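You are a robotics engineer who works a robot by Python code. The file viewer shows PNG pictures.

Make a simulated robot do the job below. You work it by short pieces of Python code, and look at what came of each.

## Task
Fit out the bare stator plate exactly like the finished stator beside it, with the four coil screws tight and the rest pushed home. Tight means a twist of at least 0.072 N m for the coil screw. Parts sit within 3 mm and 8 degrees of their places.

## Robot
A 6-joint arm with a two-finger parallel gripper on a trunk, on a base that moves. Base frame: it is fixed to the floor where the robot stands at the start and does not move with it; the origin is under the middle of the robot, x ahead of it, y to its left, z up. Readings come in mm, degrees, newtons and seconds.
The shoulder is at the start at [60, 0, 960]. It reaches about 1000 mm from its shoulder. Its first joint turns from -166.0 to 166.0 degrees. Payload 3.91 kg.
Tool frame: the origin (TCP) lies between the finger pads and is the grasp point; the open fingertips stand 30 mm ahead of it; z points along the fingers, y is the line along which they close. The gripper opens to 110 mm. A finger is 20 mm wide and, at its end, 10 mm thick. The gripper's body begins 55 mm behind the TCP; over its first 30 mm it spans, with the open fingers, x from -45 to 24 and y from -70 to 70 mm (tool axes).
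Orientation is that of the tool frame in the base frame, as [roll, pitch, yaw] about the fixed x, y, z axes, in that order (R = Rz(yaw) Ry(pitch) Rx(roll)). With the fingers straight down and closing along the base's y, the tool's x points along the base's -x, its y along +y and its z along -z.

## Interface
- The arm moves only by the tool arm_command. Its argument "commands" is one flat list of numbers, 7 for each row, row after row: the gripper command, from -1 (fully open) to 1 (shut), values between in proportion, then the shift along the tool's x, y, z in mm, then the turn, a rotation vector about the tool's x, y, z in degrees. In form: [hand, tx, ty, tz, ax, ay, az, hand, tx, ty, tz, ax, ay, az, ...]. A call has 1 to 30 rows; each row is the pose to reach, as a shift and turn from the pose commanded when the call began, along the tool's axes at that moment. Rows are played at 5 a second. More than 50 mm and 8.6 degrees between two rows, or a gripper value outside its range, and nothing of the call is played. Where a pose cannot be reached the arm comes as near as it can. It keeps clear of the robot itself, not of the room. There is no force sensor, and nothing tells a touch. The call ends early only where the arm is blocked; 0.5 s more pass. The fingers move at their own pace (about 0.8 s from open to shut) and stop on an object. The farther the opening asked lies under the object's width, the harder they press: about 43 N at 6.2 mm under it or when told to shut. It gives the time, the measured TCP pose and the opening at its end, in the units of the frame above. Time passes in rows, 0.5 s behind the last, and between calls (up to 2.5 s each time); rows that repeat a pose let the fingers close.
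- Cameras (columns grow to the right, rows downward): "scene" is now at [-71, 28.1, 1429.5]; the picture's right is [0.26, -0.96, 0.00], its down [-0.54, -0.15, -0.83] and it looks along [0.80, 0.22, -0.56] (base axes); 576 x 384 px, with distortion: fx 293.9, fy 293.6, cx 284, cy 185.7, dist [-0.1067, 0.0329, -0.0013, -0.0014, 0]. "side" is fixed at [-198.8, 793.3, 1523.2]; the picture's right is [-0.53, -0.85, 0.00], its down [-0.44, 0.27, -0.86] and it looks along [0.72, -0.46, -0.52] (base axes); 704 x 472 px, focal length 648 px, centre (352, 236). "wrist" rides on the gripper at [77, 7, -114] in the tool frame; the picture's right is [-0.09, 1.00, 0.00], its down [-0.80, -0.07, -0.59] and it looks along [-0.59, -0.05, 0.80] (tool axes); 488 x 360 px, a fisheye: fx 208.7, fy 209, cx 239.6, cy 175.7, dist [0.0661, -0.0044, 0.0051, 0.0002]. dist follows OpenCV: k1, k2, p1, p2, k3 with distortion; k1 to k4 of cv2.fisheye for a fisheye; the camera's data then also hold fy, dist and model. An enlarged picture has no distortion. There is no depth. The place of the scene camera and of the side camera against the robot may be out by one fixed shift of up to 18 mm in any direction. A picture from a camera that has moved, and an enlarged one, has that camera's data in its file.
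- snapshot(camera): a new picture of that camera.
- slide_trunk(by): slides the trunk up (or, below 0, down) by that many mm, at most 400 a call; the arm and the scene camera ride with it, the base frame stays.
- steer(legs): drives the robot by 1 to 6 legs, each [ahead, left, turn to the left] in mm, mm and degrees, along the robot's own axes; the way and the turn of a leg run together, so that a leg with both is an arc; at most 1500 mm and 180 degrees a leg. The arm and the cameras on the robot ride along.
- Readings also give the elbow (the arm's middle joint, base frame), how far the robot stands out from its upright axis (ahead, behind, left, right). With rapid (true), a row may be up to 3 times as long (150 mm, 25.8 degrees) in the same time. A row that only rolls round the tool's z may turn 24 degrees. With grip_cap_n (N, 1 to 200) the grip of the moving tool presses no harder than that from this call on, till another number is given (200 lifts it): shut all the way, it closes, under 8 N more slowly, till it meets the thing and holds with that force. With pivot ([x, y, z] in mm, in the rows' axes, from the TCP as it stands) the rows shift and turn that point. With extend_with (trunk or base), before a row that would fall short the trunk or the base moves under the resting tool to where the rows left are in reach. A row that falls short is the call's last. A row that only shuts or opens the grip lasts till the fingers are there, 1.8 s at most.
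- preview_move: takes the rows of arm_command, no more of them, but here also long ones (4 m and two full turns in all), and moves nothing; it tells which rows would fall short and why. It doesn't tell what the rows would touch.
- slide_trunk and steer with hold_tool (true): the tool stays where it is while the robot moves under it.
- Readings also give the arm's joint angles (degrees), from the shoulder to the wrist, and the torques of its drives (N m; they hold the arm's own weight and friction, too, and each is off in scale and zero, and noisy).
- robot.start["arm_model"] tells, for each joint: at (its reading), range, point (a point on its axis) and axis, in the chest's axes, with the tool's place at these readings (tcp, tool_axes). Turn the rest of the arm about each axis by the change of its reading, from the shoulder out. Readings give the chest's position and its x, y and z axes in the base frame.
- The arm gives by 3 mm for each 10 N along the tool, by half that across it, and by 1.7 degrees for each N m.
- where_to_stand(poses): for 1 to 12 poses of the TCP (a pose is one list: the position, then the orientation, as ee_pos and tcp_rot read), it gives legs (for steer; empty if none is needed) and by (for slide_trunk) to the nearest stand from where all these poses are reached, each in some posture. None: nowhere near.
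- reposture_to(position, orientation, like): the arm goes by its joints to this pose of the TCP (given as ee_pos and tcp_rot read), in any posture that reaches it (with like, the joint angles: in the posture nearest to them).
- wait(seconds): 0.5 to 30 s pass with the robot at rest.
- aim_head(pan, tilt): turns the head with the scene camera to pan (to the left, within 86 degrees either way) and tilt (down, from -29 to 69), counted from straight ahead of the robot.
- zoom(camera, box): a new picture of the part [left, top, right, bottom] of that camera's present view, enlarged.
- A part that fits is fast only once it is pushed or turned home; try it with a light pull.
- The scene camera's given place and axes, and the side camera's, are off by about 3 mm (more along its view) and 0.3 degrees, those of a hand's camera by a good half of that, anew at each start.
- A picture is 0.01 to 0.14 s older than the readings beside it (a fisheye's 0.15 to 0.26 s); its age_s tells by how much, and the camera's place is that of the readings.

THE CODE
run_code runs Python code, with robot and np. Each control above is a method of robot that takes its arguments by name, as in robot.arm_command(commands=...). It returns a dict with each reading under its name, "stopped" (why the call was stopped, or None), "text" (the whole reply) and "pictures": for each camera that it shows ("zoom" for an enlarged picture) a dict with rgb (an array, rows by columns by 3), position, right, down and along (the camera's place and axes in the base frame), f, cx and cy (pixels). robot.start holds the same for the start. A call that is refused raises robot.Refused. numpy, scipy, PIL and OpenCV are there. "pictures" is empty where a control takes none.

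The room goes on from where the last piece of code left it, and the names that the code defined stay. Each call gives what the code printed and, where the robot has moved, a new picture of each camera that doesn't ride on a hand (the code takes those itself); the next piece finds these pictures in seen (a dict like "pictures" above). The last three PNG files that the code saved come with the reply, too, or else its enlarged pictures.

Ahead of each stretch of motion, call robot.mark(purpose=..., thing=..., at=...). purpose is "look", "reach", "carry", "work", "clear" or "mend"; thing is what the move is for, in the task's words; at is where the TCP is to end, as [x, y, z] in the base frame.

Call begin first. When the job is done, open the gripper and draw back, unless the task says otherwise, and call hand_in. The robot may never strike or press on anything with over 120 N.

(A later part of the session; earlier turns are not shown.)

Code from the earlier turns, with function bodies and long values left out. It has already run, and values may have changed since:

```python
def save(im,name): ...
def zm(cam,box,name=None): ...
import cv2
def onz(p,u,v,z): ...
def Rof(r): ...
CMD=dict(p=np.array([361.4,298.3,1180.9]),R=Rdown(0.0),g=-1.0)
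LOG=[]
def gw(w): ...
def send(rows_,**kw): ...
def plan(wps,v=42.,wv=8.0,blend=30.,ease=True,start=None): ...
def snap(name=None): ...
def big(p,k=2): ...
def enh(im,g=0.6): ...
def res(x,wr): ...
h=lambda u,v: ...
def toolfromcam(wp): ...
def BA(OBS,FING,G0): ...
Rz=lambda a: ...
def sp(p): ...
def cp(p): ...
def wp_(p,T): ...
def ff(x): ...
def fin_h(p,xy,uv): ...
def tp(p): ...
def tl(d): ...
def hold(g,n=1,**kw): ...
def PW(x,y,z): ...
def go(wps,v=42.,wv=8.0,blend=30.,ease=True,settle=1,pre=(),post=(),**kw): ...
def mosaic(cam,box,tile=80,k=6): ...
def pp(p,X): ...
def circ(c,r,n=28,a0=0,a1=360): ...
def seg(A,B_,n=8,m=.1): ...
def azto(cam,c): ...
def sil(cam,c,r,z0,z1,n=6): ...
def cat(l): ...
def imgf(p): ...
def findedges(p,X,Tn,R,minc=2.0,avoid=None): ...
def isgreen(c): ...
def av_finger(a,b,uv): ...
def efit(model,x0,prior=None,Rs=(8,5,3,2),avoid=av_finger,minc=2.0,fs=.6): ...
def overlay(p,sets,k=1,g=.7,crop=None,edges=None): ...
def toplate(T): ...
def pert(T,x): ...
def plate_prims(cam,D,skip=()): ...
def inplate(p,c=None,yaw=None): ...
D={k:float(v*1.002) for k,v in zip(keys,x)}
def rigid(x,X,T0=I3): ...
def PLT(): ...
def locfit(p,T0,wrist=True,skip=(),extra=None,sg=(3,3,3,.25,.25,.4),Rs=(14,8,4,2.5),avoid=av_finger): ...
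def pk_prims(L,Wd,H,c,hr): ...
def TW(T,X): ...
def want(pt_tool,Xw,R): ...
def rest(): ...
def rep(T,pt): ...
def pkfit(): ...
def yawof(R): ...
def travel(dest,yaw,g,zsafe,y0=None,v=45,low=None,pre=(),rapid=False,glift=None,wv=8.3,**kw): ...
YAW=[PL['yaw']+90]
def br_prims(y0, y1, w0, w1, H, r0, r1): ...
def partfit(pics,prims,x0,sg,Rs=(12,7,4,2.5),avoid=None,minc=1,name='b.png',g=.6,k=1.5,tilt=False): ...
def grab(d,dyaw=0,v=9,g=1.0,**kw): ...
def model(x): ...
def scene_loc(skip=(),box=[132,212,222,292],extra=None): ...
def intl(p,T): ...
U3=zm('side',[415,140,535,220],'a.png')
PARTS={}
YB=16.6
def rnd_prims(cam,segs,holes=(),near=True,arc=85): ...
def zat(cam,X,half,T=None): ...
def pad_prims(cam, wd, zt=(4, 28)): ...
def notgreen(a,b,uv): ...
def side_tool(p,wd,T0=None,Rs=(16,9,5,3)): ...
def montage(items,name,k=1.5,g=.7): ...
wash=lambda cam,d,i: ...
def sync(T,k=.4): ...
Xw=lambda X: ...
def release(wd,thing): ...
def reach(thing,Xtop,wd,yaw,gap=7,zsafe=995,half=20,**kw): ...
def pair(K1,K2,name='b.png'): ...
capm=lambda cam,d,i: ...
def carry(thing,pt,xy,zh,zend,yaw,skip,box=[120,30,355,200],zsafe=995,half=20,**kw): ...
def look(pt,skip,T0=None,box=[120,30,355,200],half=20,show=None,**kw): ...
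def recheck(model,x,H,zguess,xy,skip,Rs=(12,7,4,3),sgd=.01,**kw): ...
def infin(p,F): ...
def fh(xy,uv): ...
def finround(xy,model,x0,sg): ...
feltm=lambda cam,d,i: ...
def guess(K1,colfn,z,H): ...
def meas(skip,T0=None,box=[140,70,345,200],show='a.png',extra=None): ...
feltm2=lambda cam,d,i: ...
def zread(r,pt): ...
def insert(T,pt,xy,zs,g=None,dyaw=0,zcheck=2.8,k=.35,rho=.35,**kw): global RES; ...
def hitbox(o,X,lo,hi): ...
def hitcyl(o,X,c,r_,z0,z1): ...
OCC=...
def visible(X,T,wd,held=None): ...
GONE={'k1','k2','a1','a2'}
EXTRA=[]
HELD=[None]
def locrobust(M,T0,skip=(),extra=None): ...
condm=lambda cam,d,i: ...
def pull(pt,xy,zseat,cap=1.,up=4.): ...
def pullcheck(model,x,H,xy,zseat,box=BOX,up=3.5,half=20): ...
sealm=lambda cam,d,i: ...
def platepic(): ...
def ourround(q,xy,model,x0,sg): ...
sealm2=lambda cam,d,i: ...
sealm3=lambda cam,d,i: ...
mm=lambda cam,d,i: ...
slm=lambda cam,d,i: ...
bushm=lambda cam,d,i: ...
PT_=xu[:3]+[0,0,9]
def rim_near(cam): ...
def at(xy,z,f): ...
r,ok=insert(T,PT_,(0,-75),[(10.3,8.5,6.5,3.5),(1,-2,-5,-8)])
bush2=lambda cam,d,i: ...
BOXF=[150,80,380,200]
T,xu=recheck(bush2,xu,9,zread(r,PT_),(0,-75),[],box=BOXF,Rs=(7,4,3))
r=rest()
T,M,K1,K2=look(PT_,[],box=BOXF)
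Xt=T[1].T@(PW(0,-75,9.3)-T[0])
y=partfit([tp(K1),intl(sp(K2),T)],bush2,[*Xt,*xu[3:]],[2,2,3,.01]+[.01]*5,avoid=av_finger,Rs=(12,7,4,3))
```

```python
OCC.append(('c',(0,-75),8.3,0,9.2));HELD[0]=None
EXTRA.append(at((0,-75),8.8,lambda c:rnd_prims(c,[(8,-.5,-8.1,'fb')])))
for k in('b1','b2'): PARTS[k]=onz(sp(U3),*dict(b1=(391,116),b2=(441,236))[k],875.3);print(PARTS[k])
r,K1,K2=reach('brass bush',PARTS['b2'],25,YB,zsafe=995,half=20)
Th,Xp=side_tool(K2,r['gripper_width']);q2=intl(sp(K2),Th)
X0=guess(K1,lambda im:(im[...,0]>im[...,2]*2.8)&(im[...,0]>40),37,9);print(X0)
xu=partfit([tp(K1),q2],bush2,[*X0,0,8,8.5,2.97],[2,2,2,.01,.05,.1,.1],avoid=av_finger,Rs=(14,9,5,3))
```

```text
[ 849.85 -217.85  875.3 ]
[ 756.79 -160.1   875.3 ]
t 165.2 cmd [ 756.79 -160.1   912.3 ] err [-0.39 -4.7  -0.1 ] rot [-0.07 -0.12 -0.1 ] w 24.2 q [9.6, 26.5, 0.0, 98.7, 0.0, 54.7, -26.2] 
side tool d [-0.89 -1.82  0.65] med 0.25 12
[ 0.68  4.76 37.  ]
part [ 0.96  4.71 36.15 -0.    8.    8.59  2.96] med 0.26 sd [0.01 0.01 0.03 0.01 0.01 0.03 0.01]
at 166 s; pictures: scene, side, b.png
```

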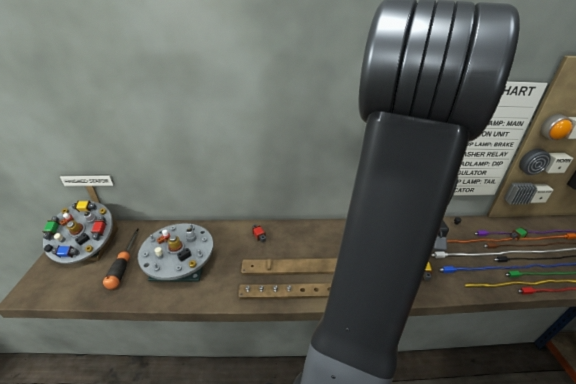

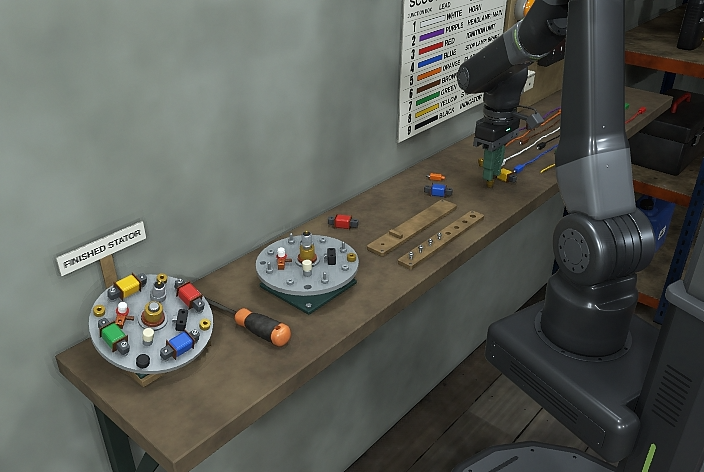

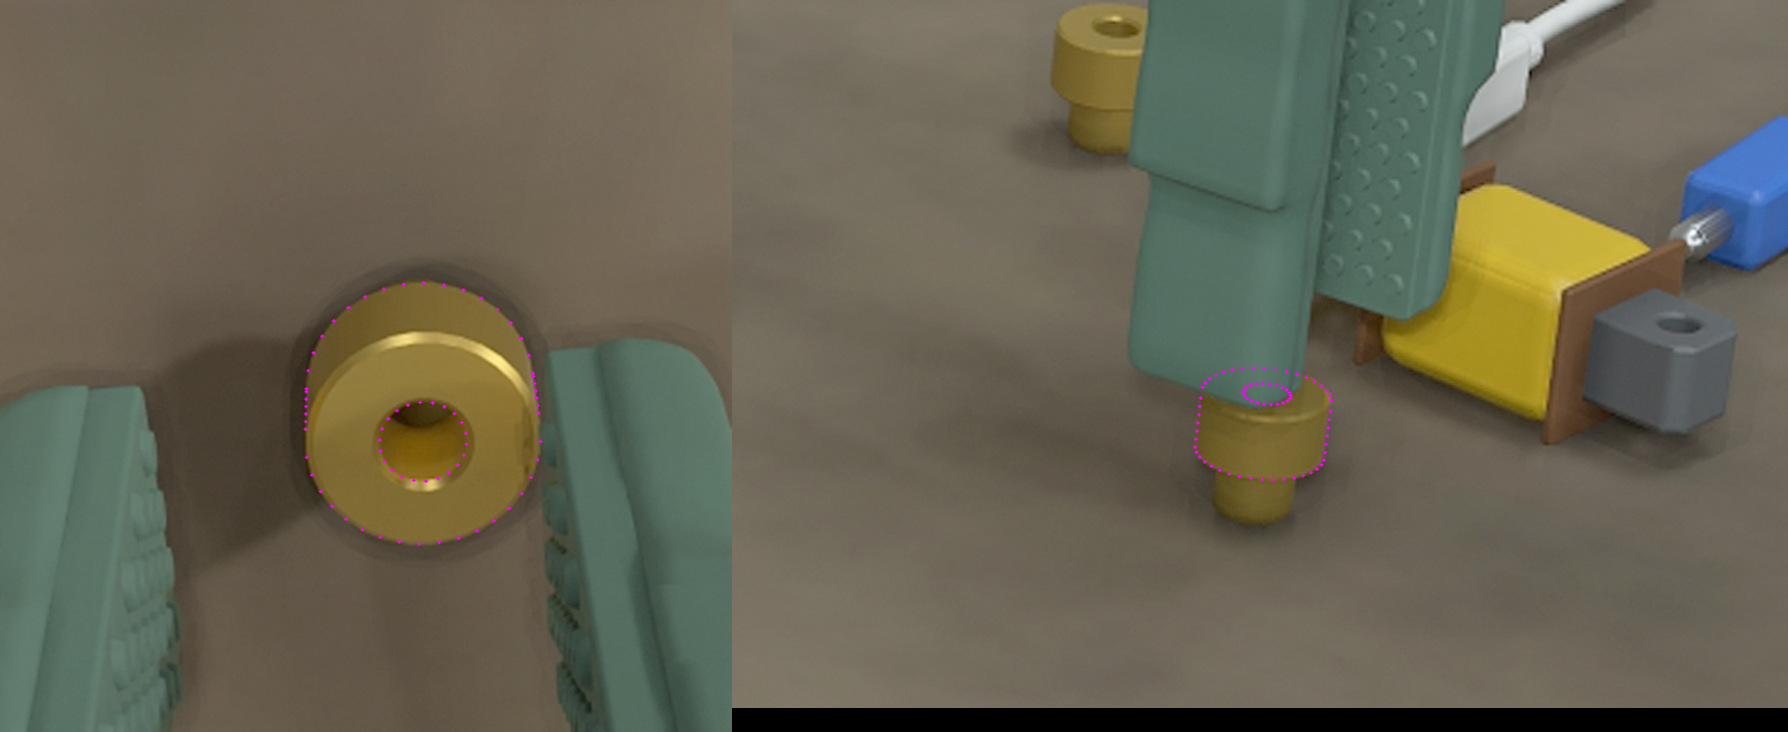

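```python
def grab(d,dyaw=0,v=9,g=1.0,f=.2,**kw):
    tg=tl(d);Rn=Rz(dyaw)@CMD['R'];YAW[0]+=dyaw
    robot_rows=plan([(CMD['p']+(tg-CMD['p'])*[1,1,f],Rn,None),(tg,None,None)],v=v,blend=2)
    r=send(robot_rows+[(g,tg,Rn)],**kw)
    if r['stopped']: CMD['p']=np.array(r['ee_pos'],float);CMD['R']=Rof(r['tcp_rot'])
    return r
r=grab([xu[0],xu[1],xu[2]-24.2],v=6)
assert not r['stopped'] and 14<r['gripper_width']<17
PT_=np.array([0,0,33.2]);HELD[0]=((-9,-9,23),(9,9,41))
BOXC=[150,45,380,200]
r,T,M,K1,K2=carry('brass bush',PT_,(75,0),11.5,0,1.8,[],box=BOXC,zsafe=1000)
q2=intl(sp(K2),T)
xu=partfit([tp(K1),q2],bushm,[0,0,24.2,0,8,8.55,2.96,4.91,7.86],[2,2,2,.01,.03,.05,.05,.05,.05],avoid=av_finger,Rs=(14,8,4,3))
PT_=xu[:3]+[0,0,8.8];rep(T,PT_);save(enh(M['rgb']),'a.png')
```

```text
t 168.0 cmd [ 754.53 -155.87  900.35] err [-0.93 -3.73  2.45] rot [-0.19 -0.06 -0.2 ] w 14.8 q [8.9, 27.3, 0.0, 100.0, -0.1, 52.6, -25.3] 
t 172.5 cmd [702.27 331.41 954.04] err [-0.47 -2.01  0.76] rot [-0.  -0.   0.1] w 14.8 q [-53.8, 31.7, 0.0, 82.2, 0.1, 66.1, 51.8] 
loc d [ 0.91 -1.14  0.46] [0.24 0.08 0.18] med 0.38 n 188 sd [0.02 0.02 0.03 0.02 0.03 0.01]
part [ 0.47 -0.03 24.6   0.    8.02  8.37  3.28  4.68  7.5 ] med 0.87 sd [0.02 0.01 0.03 0.01 0.01 0.03 0.01 0.03 0.04]
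part at [75.84 -0.73 11.76] rpy [ 179.75   -0.07 -149.81]
at 173 s; pictures: scene, side, b.png, a.png
```

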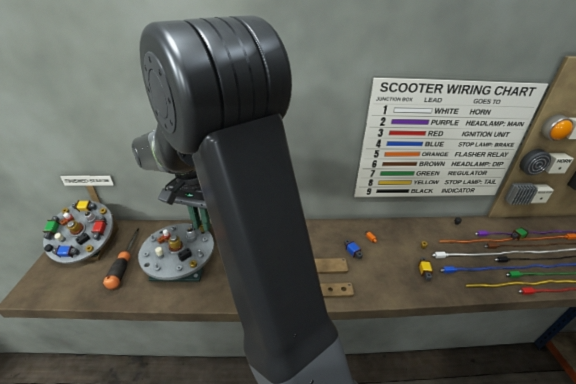

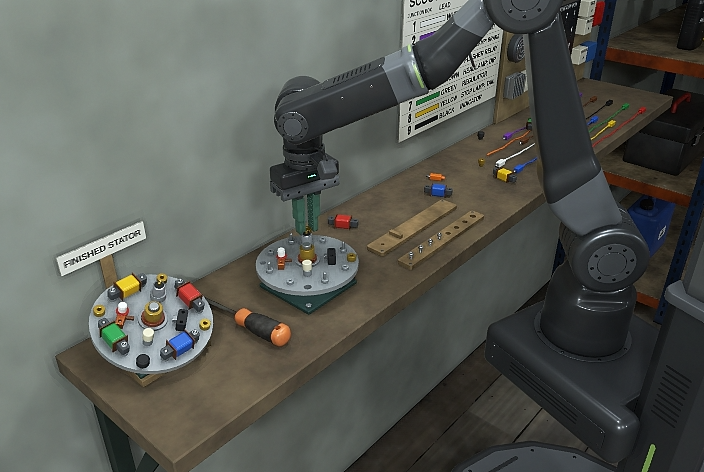

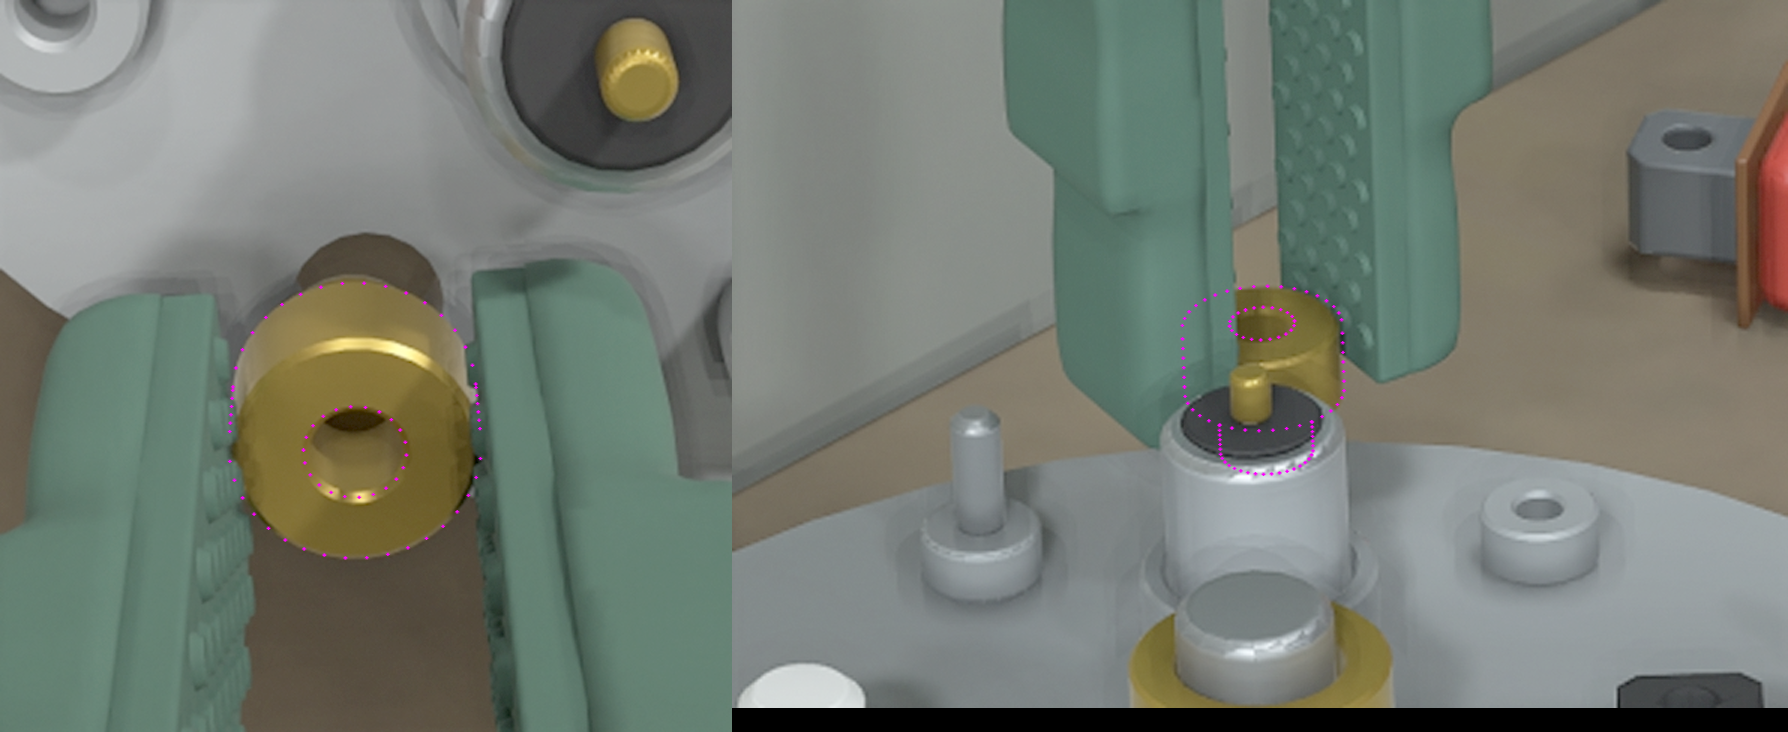

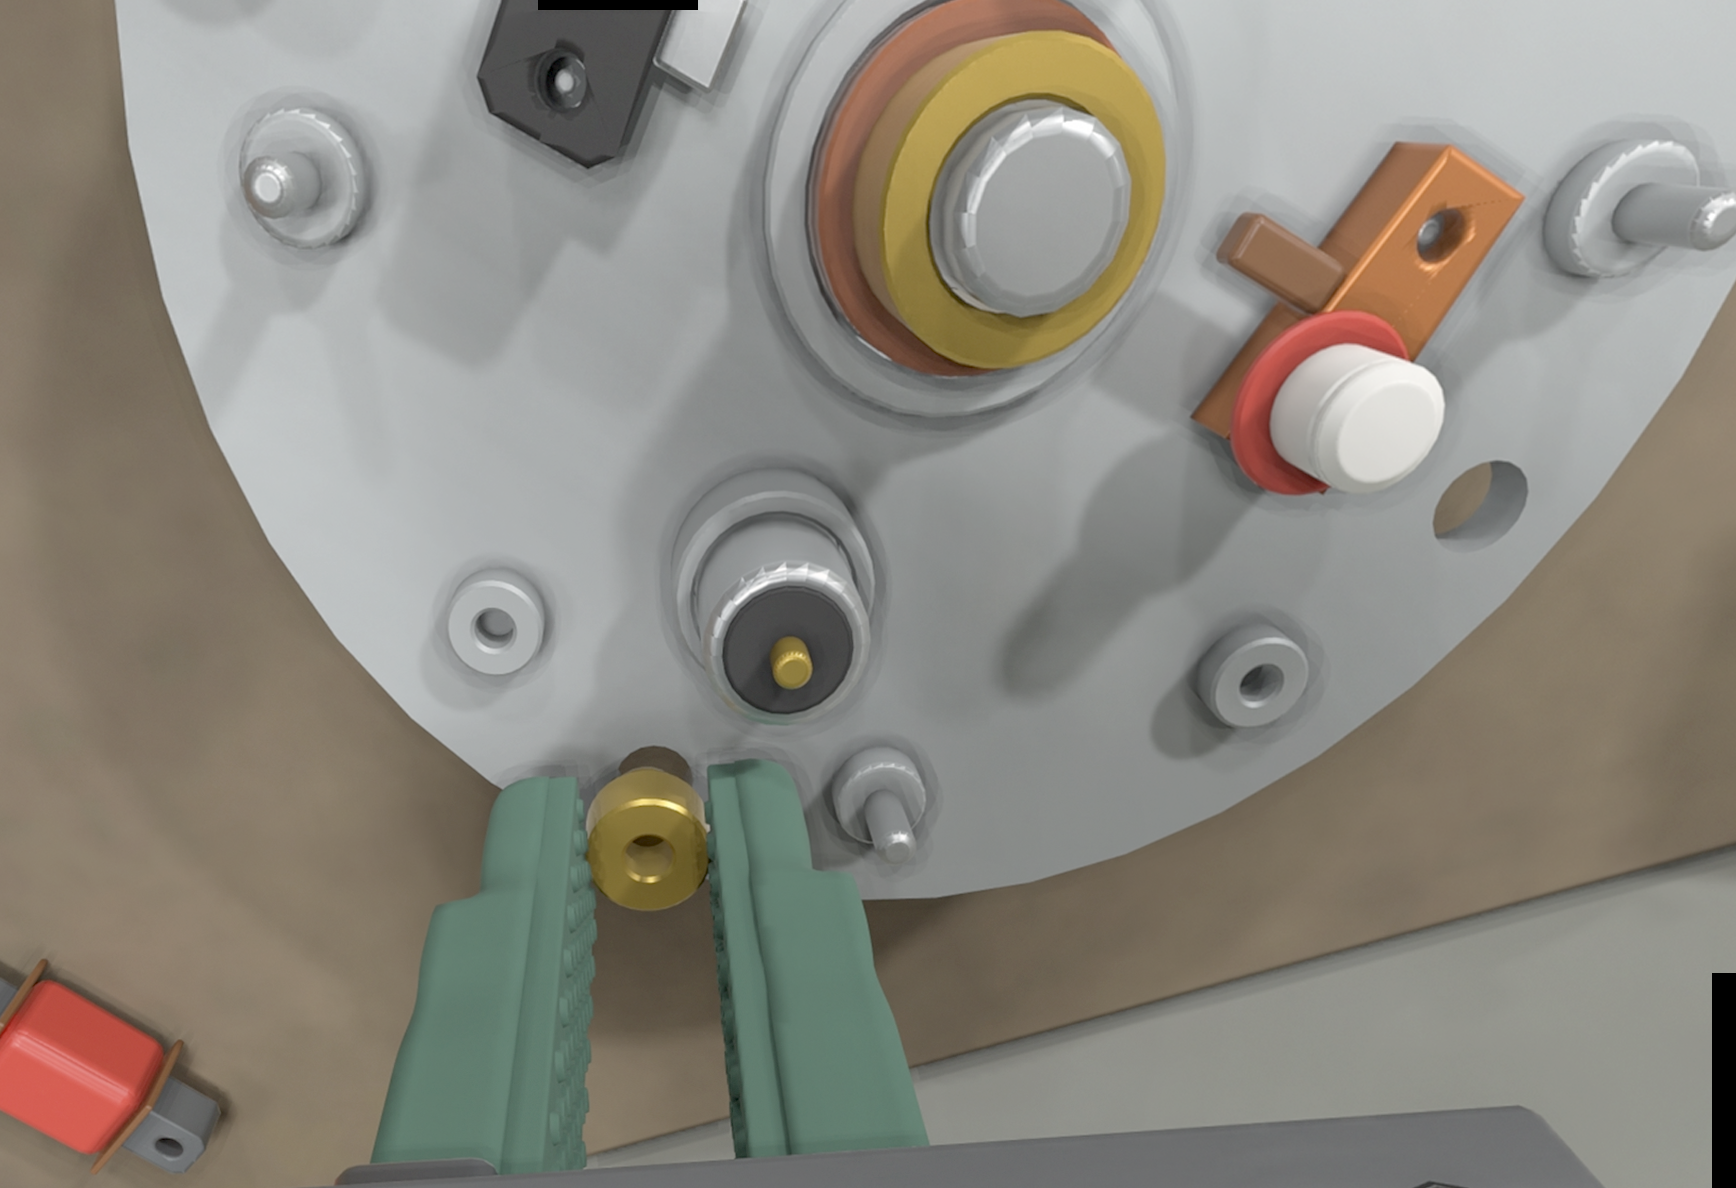

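```python
robot.mark(purpose='carry',thing='brass bush',at=list(want(PT_,PW(75,0,0),CMD['R'])))
r,ok=insert(T,PT_,(75,0),[(10.3,8.5,6.5,4,2.3)]);dz=r['ee_pos'][2]-CMD['p'][2]
if dz<2.8: r=send([(gw(21),CMD['p'],CMD['R'])])
r=rest();GONE.add('hC')
T,M,K1,K2=look(PT_,[],box=BOXC)
Xt=T[1].T@(PW(75,0,9.3)-T[0])
y=partfit([tp(K1),intl(sp(K2),T)],lambda cam,d,i:bush2(cam,d,i) if i==0 else rnd_prims(cam,[(8,-.5,-3,'f')],[(3,-.2)]),[*Xt,0,8,8.5,2.97],[2,2,3,.01]+[.01]*3,avoid=av_finger,Rs=(12,7,4,3));rep(T,y[:3]);
```

```text
offset [ 0.91 -1.14  0.46] res [ 0.17 -0.15  0.1 ]
t 174.3 cmd [702.58 331.57 944.93] err [ 0.62 -0.17  1.67] rot [-0.05 -0.02  0.06] w 14.8 q [-54.0, 32.4, 0.0, 82.8, 0.1, 64.8, 51.9] 
t 175.1 cmd [702.58 331.57 944.93] err [ 0.42 -0.07  1.77] rot [-0.05  0.08  0.06] w 20.8 q [-54.0, 32.4, 0.0, 82.8, 0.0, 64.9, 52.0] 
loc d [-0.16 -0.35  0.41] [0.16 0.08 0.14] med 0.32 n 180 sd [0.02 0.02 0.03 0.02 0.03 0.01]
part [ 0.53 -0.15 26.41 -0.    7.98  8.5   2.95] med 0.39 sd [0.02 0.01 0.04 0.01 0.01 0.01 0.01]
part at [74.75 -0.43  9.59] rpy [ 179.79   -0.09 -149.81]
at 176 s; pictures: scene, side, b.png
```

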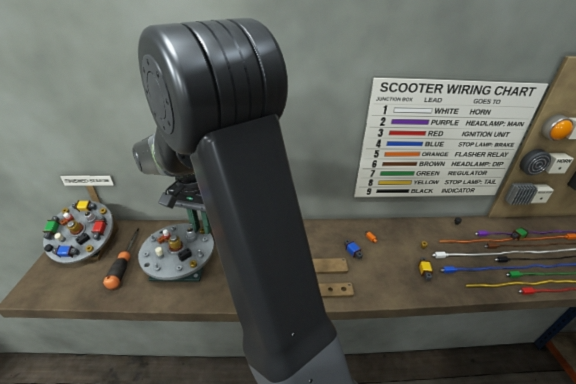

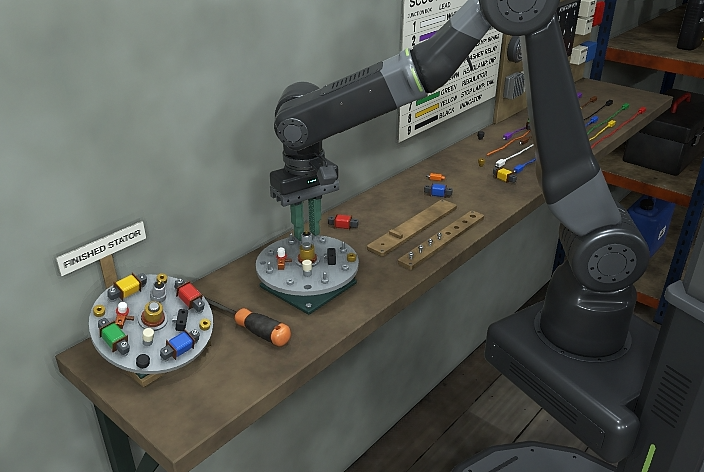

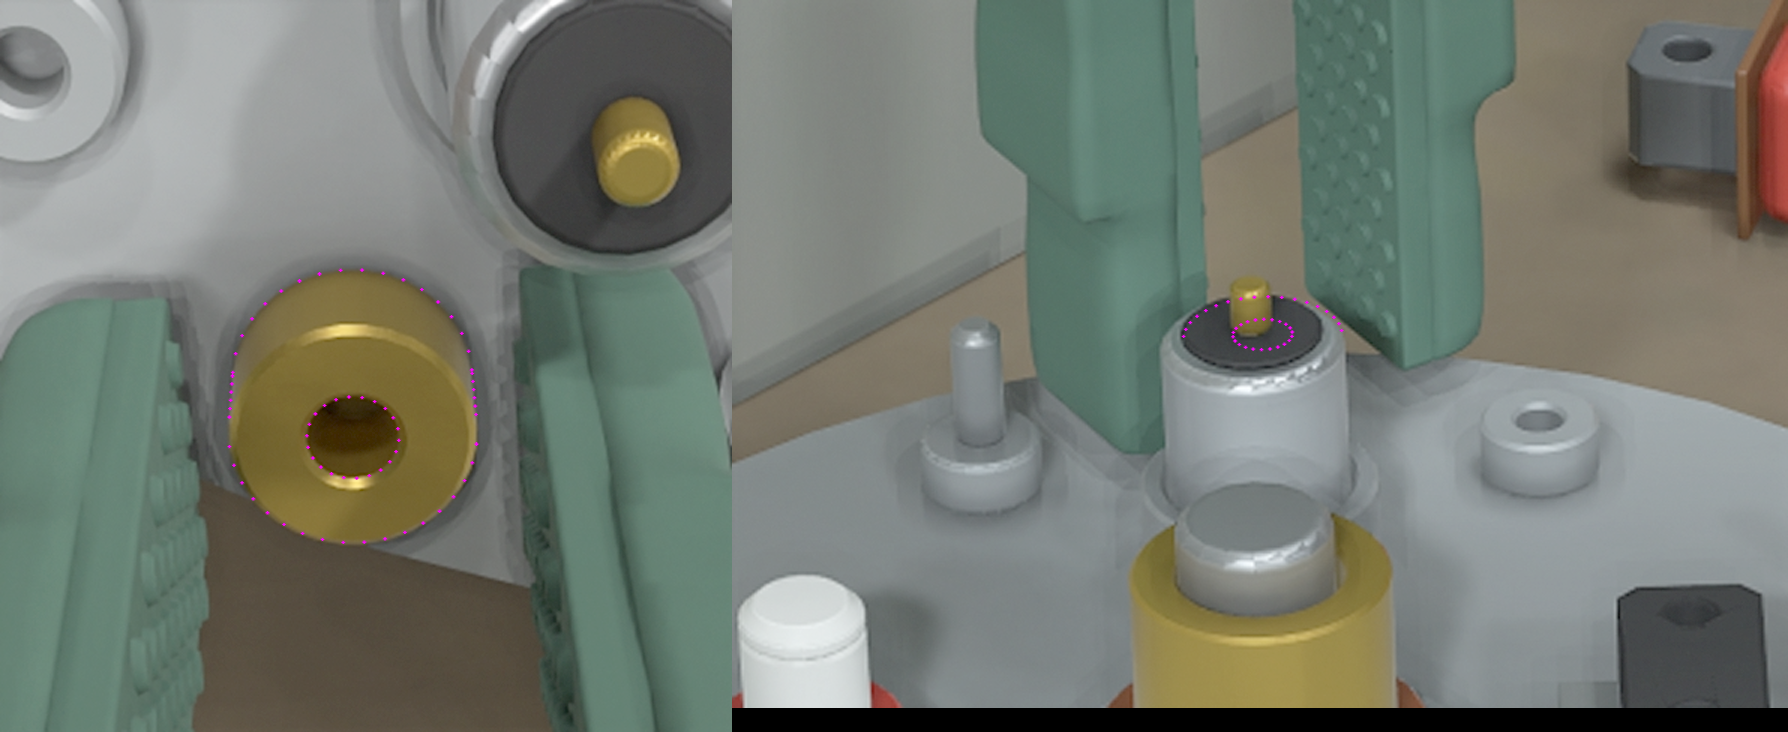

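```python
Tb=T;Kb=K1;p0=CMD['p'].copy();R_=CMD['R']
robot.mark(purpose='work',thing='brass bush',at=list(p0))
r=send([(1.,p0,R_)]+[(1.,p0-[0,0,d],R_) for d in (0,0,2.5,5,7.5)]);r=rest();print(r['joint torques'])
T,M,K1,K2=look(PT_,[],T0=Tb,box=BOXC)
print('tool moved',T[0]-Tb[0])
for K,T_ in((Kb,Tb),(K1,T)):
    y2=partfit([tp(K)],bush2,[*y[:3],0,8,8.5,2.97],[2,2,.02,.01]+[.05]*3,avoid=av_finger,Rs=(12,7,4,3));rep(T_,y2[:3])
```

```text
t 177.5 cmd [702.58 331.57 937.43] err [ 0.12 -1.27  8.67] rot [ 0.16 -0.21  0.06] w 14.5 q [-54.0, 32.5, 0.0, 82.8, 0.0, 64.4, 51.9] 
[-0.64, -9.21, -0.38, -1.79, 0.4, 0.05, 0.09]
loc d [ 0.2  -0.   -0.95] [ 0.16 -0.17 -0.01] med 0.37 n 182 sd [0.02 0.02 0.03 0.02 0.03 0.01]
tool moved [ 0.2  -0.   -0.95]
part [ 0.54 -0.15 26.41  0.    7.97  8.51  2.94] med 0.26 sd [0.01 0.01 0.02 0.01 0.01 0.03 0.01]
part at [74.75 -0.44  9.59] rpy [ 179.79   -0.09 -149.81]
part [ 0.5  -0.01 26.41 -0.    8.08  8.44  2.96] med 0.22 sd [0.01 0.01 0.02 0.01 0.01 0.03 0.01]
part at [74.92 -0.1   8.64] rpy [ 179.64    0.09 -149.83]
at 178 s; pictures: scene, side, b.png
```

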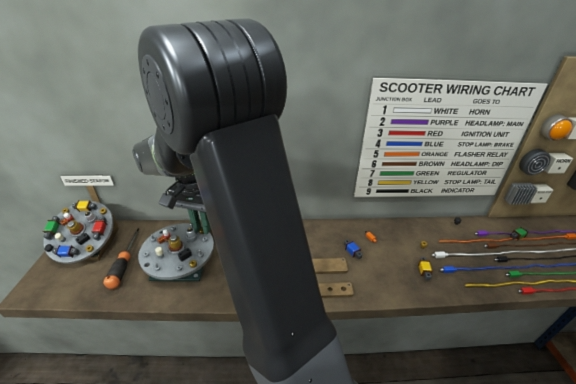

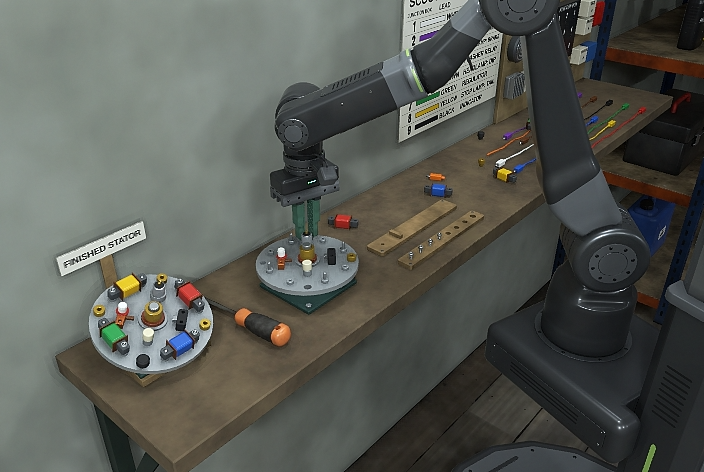

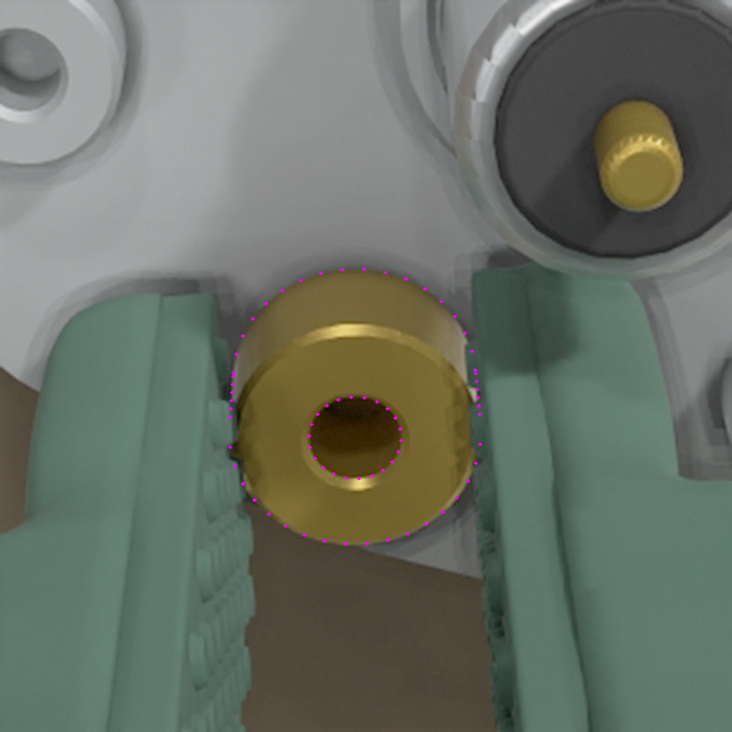

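```python
def easeoff(T,wd,thing,left=1.5):
    """back the command off to just under the actual height, then open"""
    p=CMD['p'].copy();p[2]=T[0][2]-left;mid=(p+CMD['p'])/2
    robot.mark(purpose='clear',thing=thing,at=list(p+[0,0,40]))
    return send([(1.,mid,CMD['R']),(1.,p,CMD['R']),(gw(wd),p,CMD['R'])],grip_cap_n=200)
easeoff(T,21,'brass bush')
OCC.append(('c',(75,0),8.3,0,9.2));HELD[0]=None
EXTRA.append(at((75,0),8.8,lambda c:rnd_prims(c,[(8,-.5,-8.1,'fb')])))
r,K1,K2=reach('brass bush',PARTS['b1']+[-2,5,0],25,YB,zsafe=995,half=20)
Th,Xp=side_tool(K2,r['gripper_width']);q2=intl(sp(K2),Th)
X0=guess(K1,lambda im:(im[...,0]>im[...,2]*2.8)&(im[...,0]>40),37,9);print(X0)
xu=partfit([tp(K1),q2],bush2,[*X0,0,8,8.5,2.97],[2,2,2,.01,.05,.1,.1],avoid=av_finger,Rs=(14,9,5,3))
w_=snap('a.png')
```

```text
t 179.1 cmd [702.58 331.57 942.89] err [-0.28 -0.67  0.31] rot [-0.25 -0.12 -0.14] w 20.7 q [-54.1, 32.5, 0.0, 83.0, -0.2, 64.5, 52.6] 
t 183.6 cmd [ 847.85 -212.85  912.3 ] err [-2.15 -2.35  2.  ] rot [-0.12  0.07  0.  ] w 24.7 q [13.4, 37.2, 0.0, 80.8, -0.1, 62.1, -30.0] 
side tool d [-0.24 -1.3   0.98] med 0.35 13
[ 0.29 -3.98 37.  ]
part [-0.2  -3.97 37.85  0.    7.99  8.59  2.95] med 0.29 sd [0.01 0.01 0.02 0.01 0.01 0.03 0.01]
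at 184 s; pictures: scene, side, b.png, a.png
```

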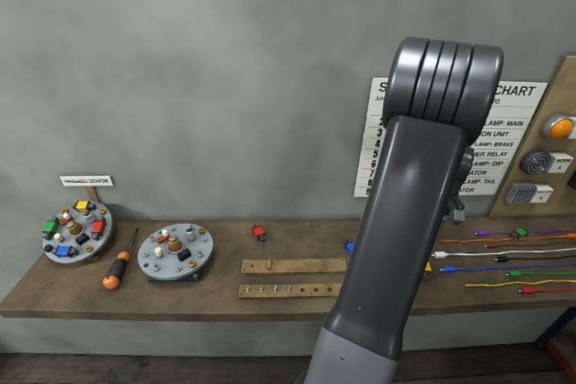

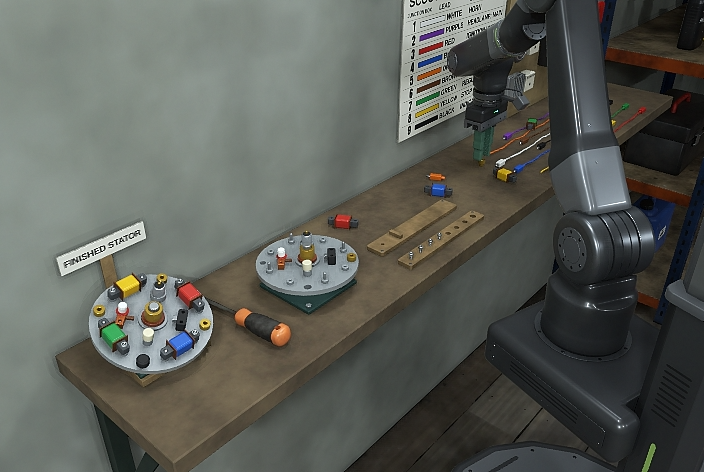

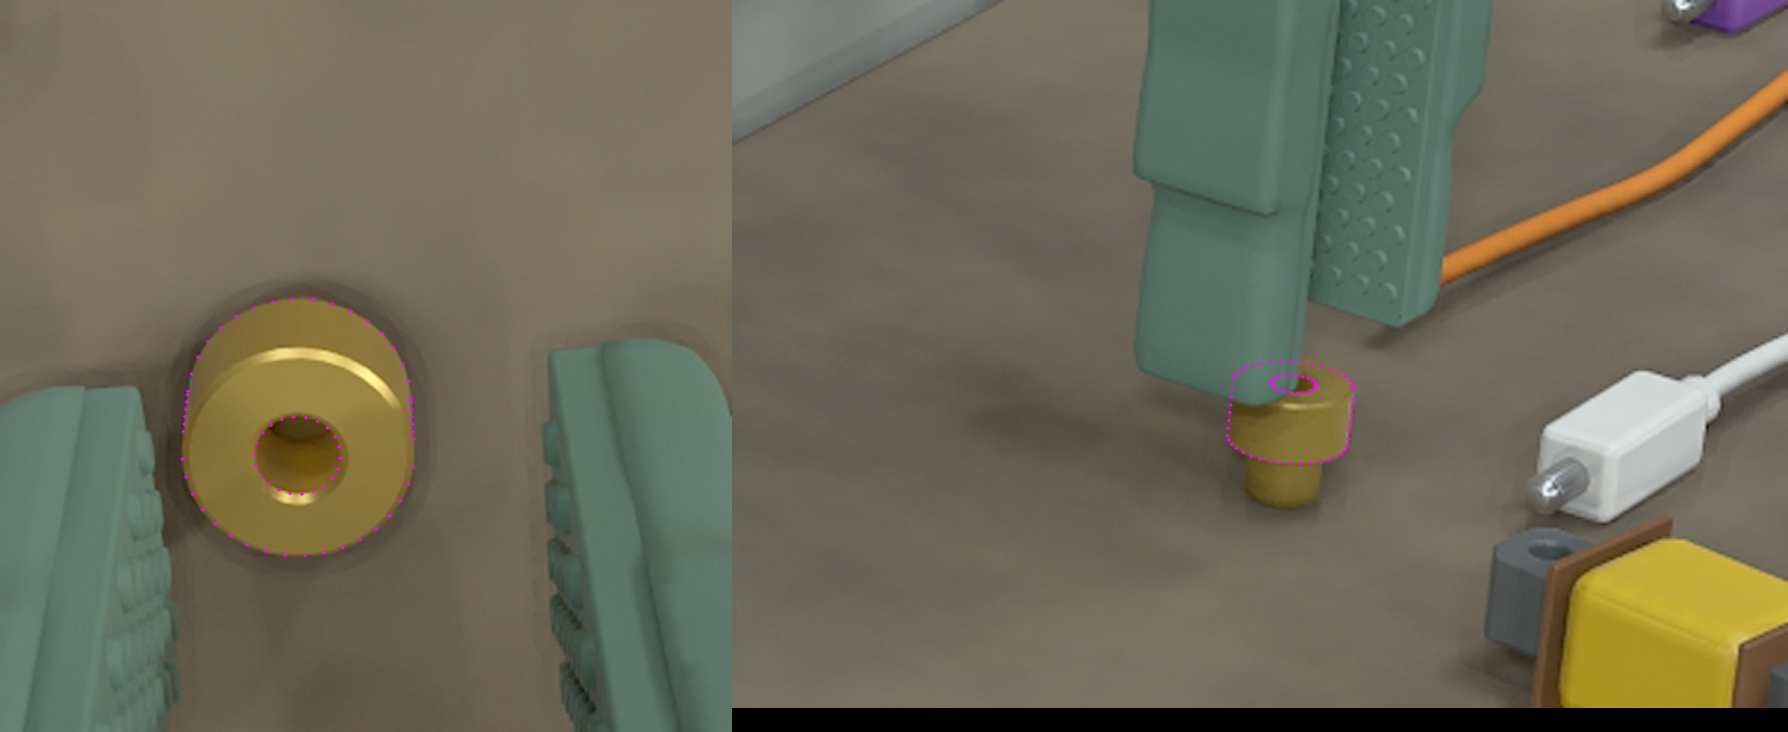

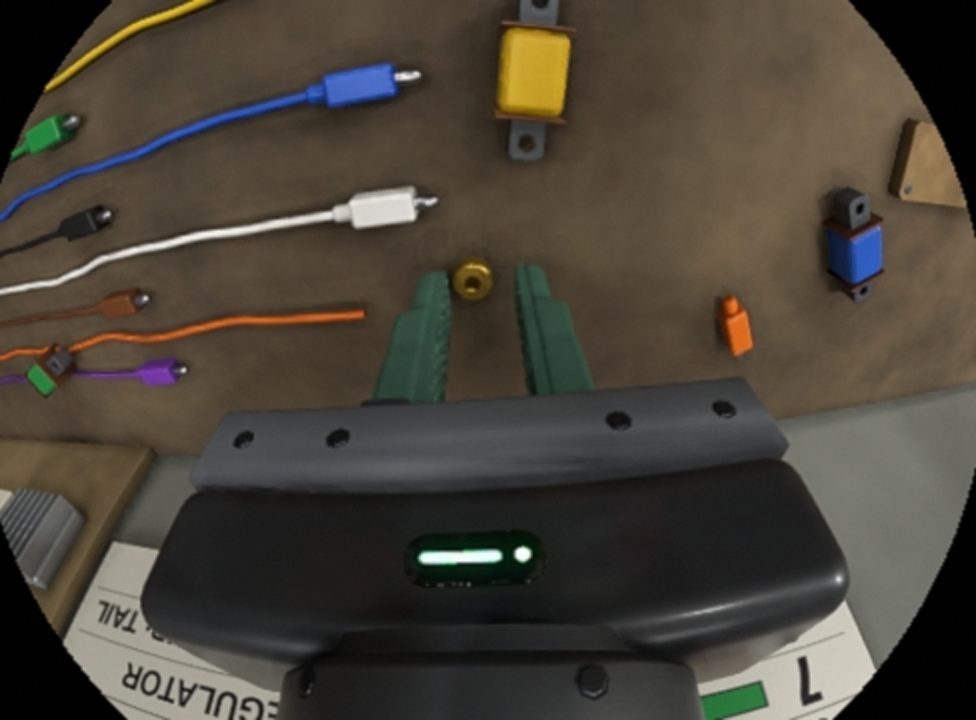

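```python
import inspect
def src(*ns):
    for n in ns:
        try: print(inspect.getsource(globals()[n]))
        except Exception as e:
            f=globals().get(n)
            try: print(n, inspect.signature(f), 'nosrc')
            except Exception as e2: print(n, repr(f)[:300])
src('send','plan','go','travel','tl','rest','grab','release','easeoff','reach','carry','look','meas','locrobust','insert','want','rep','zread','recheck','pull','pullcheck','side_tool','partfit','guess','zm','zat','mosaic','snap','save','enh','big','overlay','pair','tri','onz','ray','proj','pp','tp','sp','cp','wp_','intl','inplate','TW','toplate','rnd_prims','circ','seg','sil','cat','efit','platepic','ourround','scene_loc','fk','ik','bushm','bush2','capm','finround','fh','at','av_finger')
print(CMD,YAW,GONE,len(EXTRA),OCC,HELD)
```

```text
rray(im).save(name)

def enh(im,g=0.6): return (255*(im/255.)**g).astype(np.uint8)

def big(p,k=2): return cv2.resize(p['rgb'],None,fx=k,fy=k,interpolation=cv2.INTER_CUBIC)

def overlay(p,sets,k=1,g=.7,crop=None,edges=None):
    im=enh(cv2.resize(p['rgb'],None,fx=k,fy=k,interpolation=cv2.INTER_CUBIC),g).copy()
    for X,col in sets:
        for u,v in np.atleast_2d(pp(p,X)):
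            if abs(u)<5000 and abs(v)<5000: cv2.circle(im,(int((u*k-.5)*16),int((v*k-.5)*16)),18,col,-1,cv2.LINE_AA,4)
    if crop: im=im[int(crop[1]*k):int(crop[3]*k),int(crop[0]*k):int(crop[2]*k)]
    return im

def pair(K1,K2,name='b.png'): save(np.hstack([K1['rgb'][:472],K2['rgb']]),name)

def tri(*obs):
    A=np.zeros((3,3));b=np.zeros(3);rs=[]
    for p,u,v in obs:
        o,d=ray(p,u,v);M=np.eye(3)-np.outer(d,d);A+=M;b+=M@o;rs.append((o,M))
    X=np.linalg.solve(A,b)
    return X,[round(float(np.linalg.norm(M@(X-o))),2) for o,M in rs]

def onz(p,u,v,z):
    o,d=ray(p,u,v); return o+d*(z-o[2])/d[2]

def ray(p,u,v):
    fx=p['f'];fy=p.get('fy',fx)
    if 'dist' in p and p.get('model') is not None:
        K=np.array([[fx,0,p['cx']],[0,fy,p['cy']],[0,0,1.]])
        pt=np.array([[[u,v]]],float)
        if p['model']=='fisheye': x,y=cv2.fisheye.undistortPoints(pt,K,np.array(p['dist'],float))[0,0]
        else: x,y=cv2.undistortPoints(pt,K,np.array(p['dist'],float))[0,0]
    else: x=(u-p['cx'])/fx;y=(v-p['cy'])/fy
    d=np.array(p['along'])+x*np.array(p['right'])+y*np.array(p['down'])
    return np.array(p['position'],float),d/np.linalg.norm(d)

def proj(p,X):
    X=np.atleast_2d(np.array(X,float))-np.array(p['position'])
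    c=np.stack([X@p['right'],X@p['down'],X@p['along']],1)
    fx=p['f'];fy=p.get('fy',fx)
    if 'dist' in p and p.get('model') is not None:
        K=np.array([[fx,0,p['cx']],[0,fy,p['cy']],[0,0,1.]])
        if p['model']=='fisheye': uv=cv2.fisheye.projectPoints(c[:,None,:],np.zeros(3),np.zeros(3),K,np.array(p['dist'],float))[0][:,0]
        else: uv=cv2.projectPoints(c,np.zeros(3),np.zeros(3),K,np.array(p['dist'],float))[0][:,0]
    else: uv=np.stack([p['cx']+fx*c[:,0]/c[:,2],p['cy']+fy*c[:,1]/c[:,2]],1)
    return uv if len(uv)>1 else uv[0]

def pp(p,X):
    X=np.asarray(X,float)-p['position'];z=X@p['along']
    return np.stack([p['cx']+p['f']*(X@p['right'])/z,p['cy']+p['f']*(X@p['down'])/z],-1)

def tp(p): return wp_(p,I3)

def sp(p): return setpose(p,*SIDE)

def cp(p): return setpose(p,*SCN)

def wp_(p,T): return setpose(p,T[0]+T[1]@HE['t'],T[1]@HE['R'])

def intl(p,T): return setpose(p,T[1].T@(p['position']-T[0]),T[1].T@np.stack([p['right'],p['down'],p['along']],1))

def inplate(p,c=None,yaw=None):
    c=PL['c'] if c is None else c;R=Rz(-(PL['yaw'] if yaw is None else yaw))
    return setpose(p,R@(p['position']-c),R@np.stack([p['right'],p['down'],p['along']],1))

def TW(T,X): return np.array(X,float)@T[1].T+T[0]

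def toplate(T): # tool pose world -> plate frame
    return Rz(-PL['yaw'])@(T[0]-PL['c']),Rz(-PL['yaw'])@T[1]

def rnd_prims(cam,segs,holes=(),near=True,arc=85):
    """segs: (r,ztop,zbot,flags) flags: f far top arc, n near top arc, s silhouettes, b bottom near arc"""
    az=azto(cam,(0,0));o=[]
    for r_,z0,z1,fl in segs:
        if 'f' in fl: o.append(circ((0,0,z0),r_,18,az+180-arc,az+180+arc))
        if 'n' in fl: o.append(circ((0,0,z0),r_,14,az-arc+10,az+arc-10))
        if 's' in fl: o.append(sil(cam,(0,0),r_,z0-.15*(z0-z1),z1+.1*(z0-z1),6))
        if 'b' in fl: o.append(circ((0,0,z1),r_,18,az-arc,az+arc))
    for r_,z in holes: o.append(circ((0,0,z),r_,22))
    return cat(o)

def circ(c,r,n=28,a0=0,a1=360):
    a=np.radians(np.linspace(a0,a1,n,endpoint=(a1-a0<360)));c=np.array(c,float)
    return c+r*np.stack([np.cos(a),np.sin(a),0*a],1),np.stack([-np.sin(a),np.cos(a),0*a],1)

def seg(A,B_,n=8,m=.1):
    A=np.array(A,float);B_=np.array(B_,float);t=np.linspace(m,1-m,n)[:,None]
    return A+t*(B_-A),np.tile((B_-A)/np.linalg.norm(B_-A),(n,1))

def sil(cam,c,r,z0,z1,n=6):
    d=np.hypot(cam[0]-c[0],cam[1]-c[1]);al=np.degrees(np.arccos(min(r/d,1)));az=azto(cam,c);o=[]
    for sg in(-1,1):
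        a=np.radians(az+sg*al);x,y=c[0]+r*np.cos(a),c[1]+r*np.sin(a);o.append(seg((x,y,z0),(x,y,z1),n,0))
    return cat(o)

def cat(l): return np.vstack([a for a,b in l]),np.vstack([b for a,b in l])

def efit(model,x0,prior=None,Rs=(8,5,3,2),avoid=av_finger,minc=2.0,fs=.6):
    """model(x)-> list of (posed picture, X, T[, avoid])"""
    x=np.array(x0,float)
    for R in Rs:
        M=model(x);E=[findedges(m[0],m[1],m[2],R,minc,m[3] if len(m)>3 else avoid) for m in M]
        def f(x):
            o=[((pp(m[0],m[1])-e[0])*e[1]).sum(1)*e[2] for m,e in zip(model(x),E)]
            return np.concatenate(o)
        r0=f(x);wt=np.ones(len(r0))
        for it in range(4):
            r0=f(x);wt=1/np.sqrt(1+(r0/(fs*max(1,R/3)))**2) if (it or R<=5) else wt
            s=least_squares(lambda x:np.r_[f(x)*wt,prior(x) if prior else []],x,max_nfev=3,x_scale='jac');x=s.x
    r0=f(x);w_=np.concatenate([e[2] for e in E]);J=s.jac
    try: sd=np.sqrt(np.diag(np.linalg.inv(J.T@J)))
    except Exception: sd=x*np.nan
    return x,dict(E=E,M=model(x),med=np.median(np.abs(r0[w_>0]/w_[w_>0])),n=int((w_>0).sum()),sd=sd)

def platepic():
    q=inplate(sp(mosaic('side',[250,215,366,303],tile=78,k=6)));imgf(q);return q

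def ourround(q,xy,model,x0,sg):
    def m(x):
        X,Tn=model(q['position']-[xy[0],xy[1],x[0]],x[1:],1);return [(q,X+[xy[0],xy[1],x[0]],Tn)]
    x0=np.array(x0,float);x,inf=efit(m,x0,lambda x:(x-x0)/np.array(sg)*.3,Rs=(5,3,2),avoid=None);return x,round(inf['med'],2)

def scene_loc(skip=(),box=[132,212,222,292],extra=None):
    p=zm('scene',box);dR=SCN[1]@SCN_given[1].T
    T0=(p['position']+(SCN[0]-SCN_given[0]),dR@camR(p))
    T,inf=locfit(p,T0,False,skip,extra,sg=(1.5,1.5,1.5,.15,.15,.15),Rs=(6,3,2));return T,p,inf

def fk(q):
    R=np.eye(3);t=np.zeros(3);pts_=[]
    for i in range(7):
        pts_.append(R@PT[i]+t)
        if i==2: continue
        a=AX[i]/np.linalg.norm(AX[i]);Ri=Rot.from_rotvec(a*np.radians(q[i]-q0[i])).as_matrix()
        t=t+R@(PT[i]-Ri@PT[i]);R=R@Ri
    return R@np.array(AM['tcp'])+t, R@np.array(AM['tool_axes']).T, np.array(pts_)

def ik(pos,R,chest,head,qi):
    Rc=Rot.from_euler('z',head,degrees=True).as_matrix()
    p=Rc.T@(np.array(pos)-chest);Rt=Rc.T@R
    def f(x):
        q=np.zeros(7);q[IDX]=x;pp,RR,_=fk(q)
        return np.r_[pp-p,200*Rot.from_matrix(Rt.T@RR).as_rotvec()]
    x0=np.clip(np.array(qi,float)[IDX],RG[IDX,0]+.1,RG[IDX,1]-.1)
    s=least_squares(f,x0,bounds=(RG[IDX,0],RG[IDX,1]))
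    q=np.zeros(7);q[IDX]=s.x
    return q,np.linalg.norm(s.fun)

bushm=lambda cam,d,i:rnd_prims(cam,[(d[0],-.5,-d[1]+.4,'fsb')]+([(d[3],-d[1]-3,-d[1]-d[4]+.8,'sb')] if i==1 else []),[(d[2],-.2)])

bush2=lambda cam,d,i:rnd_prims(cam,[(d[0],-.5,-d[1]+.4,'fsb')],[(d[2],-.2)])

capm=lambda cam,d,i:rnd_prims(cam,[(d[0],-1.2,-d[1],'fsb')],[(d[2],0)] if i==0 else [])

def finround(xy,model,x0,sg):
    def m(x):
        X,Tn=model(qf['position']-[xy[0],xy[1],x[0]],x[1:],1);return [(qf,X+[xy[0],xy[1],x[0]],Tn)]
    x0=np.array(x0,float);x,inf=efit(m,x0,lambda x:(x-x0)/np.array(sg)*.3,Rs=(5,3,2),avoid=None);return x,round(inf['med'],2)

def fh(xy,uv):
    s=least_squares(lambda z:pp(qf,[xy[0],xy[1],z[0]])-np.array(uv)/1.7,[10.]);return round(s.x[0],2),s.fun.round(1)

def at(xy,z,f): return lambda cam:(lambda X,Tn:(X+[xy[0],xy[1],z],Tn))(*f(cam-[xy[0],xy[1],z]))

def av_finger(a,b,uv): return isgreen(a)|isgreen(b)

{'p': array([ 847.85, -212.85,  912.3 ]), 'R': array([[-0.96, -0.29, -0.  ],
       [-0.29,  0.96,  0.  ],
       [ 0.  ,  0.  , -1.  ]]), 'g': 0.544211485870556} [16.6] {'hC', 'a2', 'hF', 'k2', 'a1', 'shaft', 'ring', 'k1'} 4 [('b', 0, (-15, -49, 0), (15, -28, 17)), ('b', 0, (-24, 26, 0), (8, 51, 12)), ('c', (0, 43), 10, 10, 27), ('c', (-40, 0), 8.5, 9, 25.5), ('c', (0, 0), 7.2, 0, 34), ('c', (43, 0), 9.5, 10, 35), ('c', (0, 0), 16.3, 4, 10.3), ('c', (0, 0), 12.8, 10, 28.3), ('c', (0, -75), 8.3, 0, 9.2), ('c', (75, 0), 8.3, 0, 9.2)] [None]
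at 184 s; pictures: none, as the robot has not moved
```

```python
w=snap('a.png')
Th3=(CMD['p'].copy(),CMD['R'].copy())
W3=mosaic('wrist',[20,10,470,170],tile=120,k=4)
print(W3['rgb'].shape)
save(enh(cv2.resize(W3['rgb'],None,fx=.6,fy=.6,interpolation=cv2.INTER_AREA)),'b.png')
print(xu,LOG[-1]['r']['ee_pos'],LOG[-1].get('rest',{}).get('ee_pos'))
```

```text
(1337, 3589, 3)
[-0.2  -3.97 37.85  0.    7.99  8.59  2.95] [845.7, -215.2, 914.3] [845.7, -215.2, 914.3]
at 184 s; pictures: a.png
```

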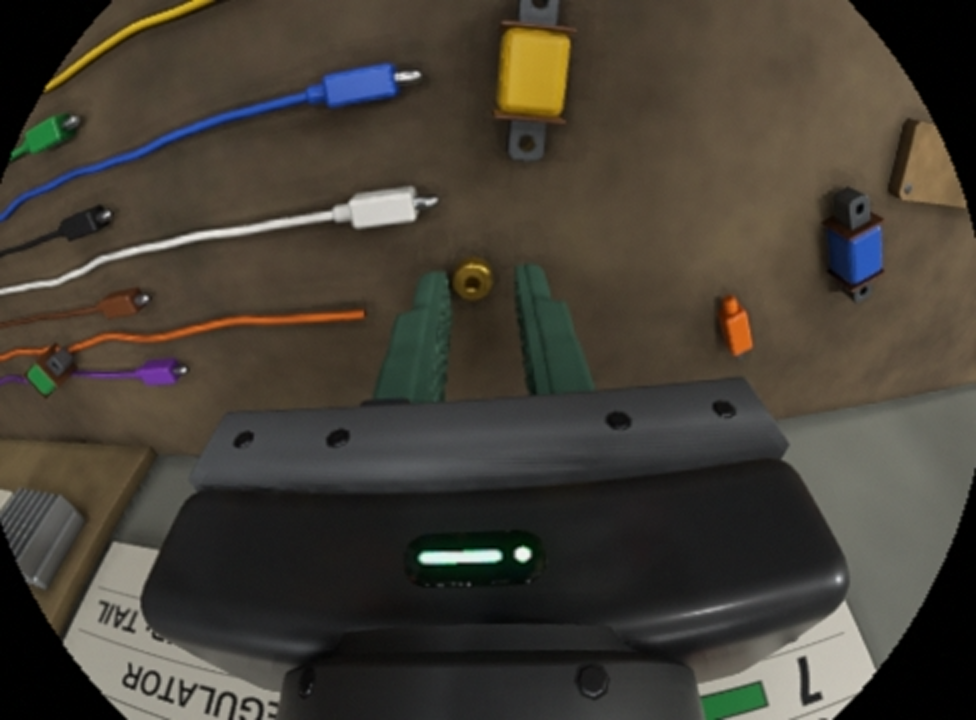

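```python
Zy=zm('wrist',[225,0,310,85]);Zb=zm('wrist',[395,85,465,155]);Zg=zm('wrist',[0,160,60,220])
Sg=zat('side',(955,-497,875),16);Cg=zat('scene',(955,-497,875),18)
save(np.hstack([enh(cv2.resize(p['rgb'],(640,640),interpolation=cv2.INTER_CUBIC)) for p in (Zy,Zb,Zg)]),'a.png')
save(np.hstack([enh(cv2.resize(p['rgb'],(640,640),interpolation=cv2.INTER_CUBIC)) for p in (Sg,Cg)]),'b.png')
s=robot.snapshot(camera='side')['pictures']['side'];c=robot.snapshot(camera='scene')['pictures']['scene']
save(np.hstack([big(s),np.pad(big(c),((0,944-768),(0,0),(0,0)))]),'c.png')
```

```text
at 184 s; pictures: a.png, b.png
```

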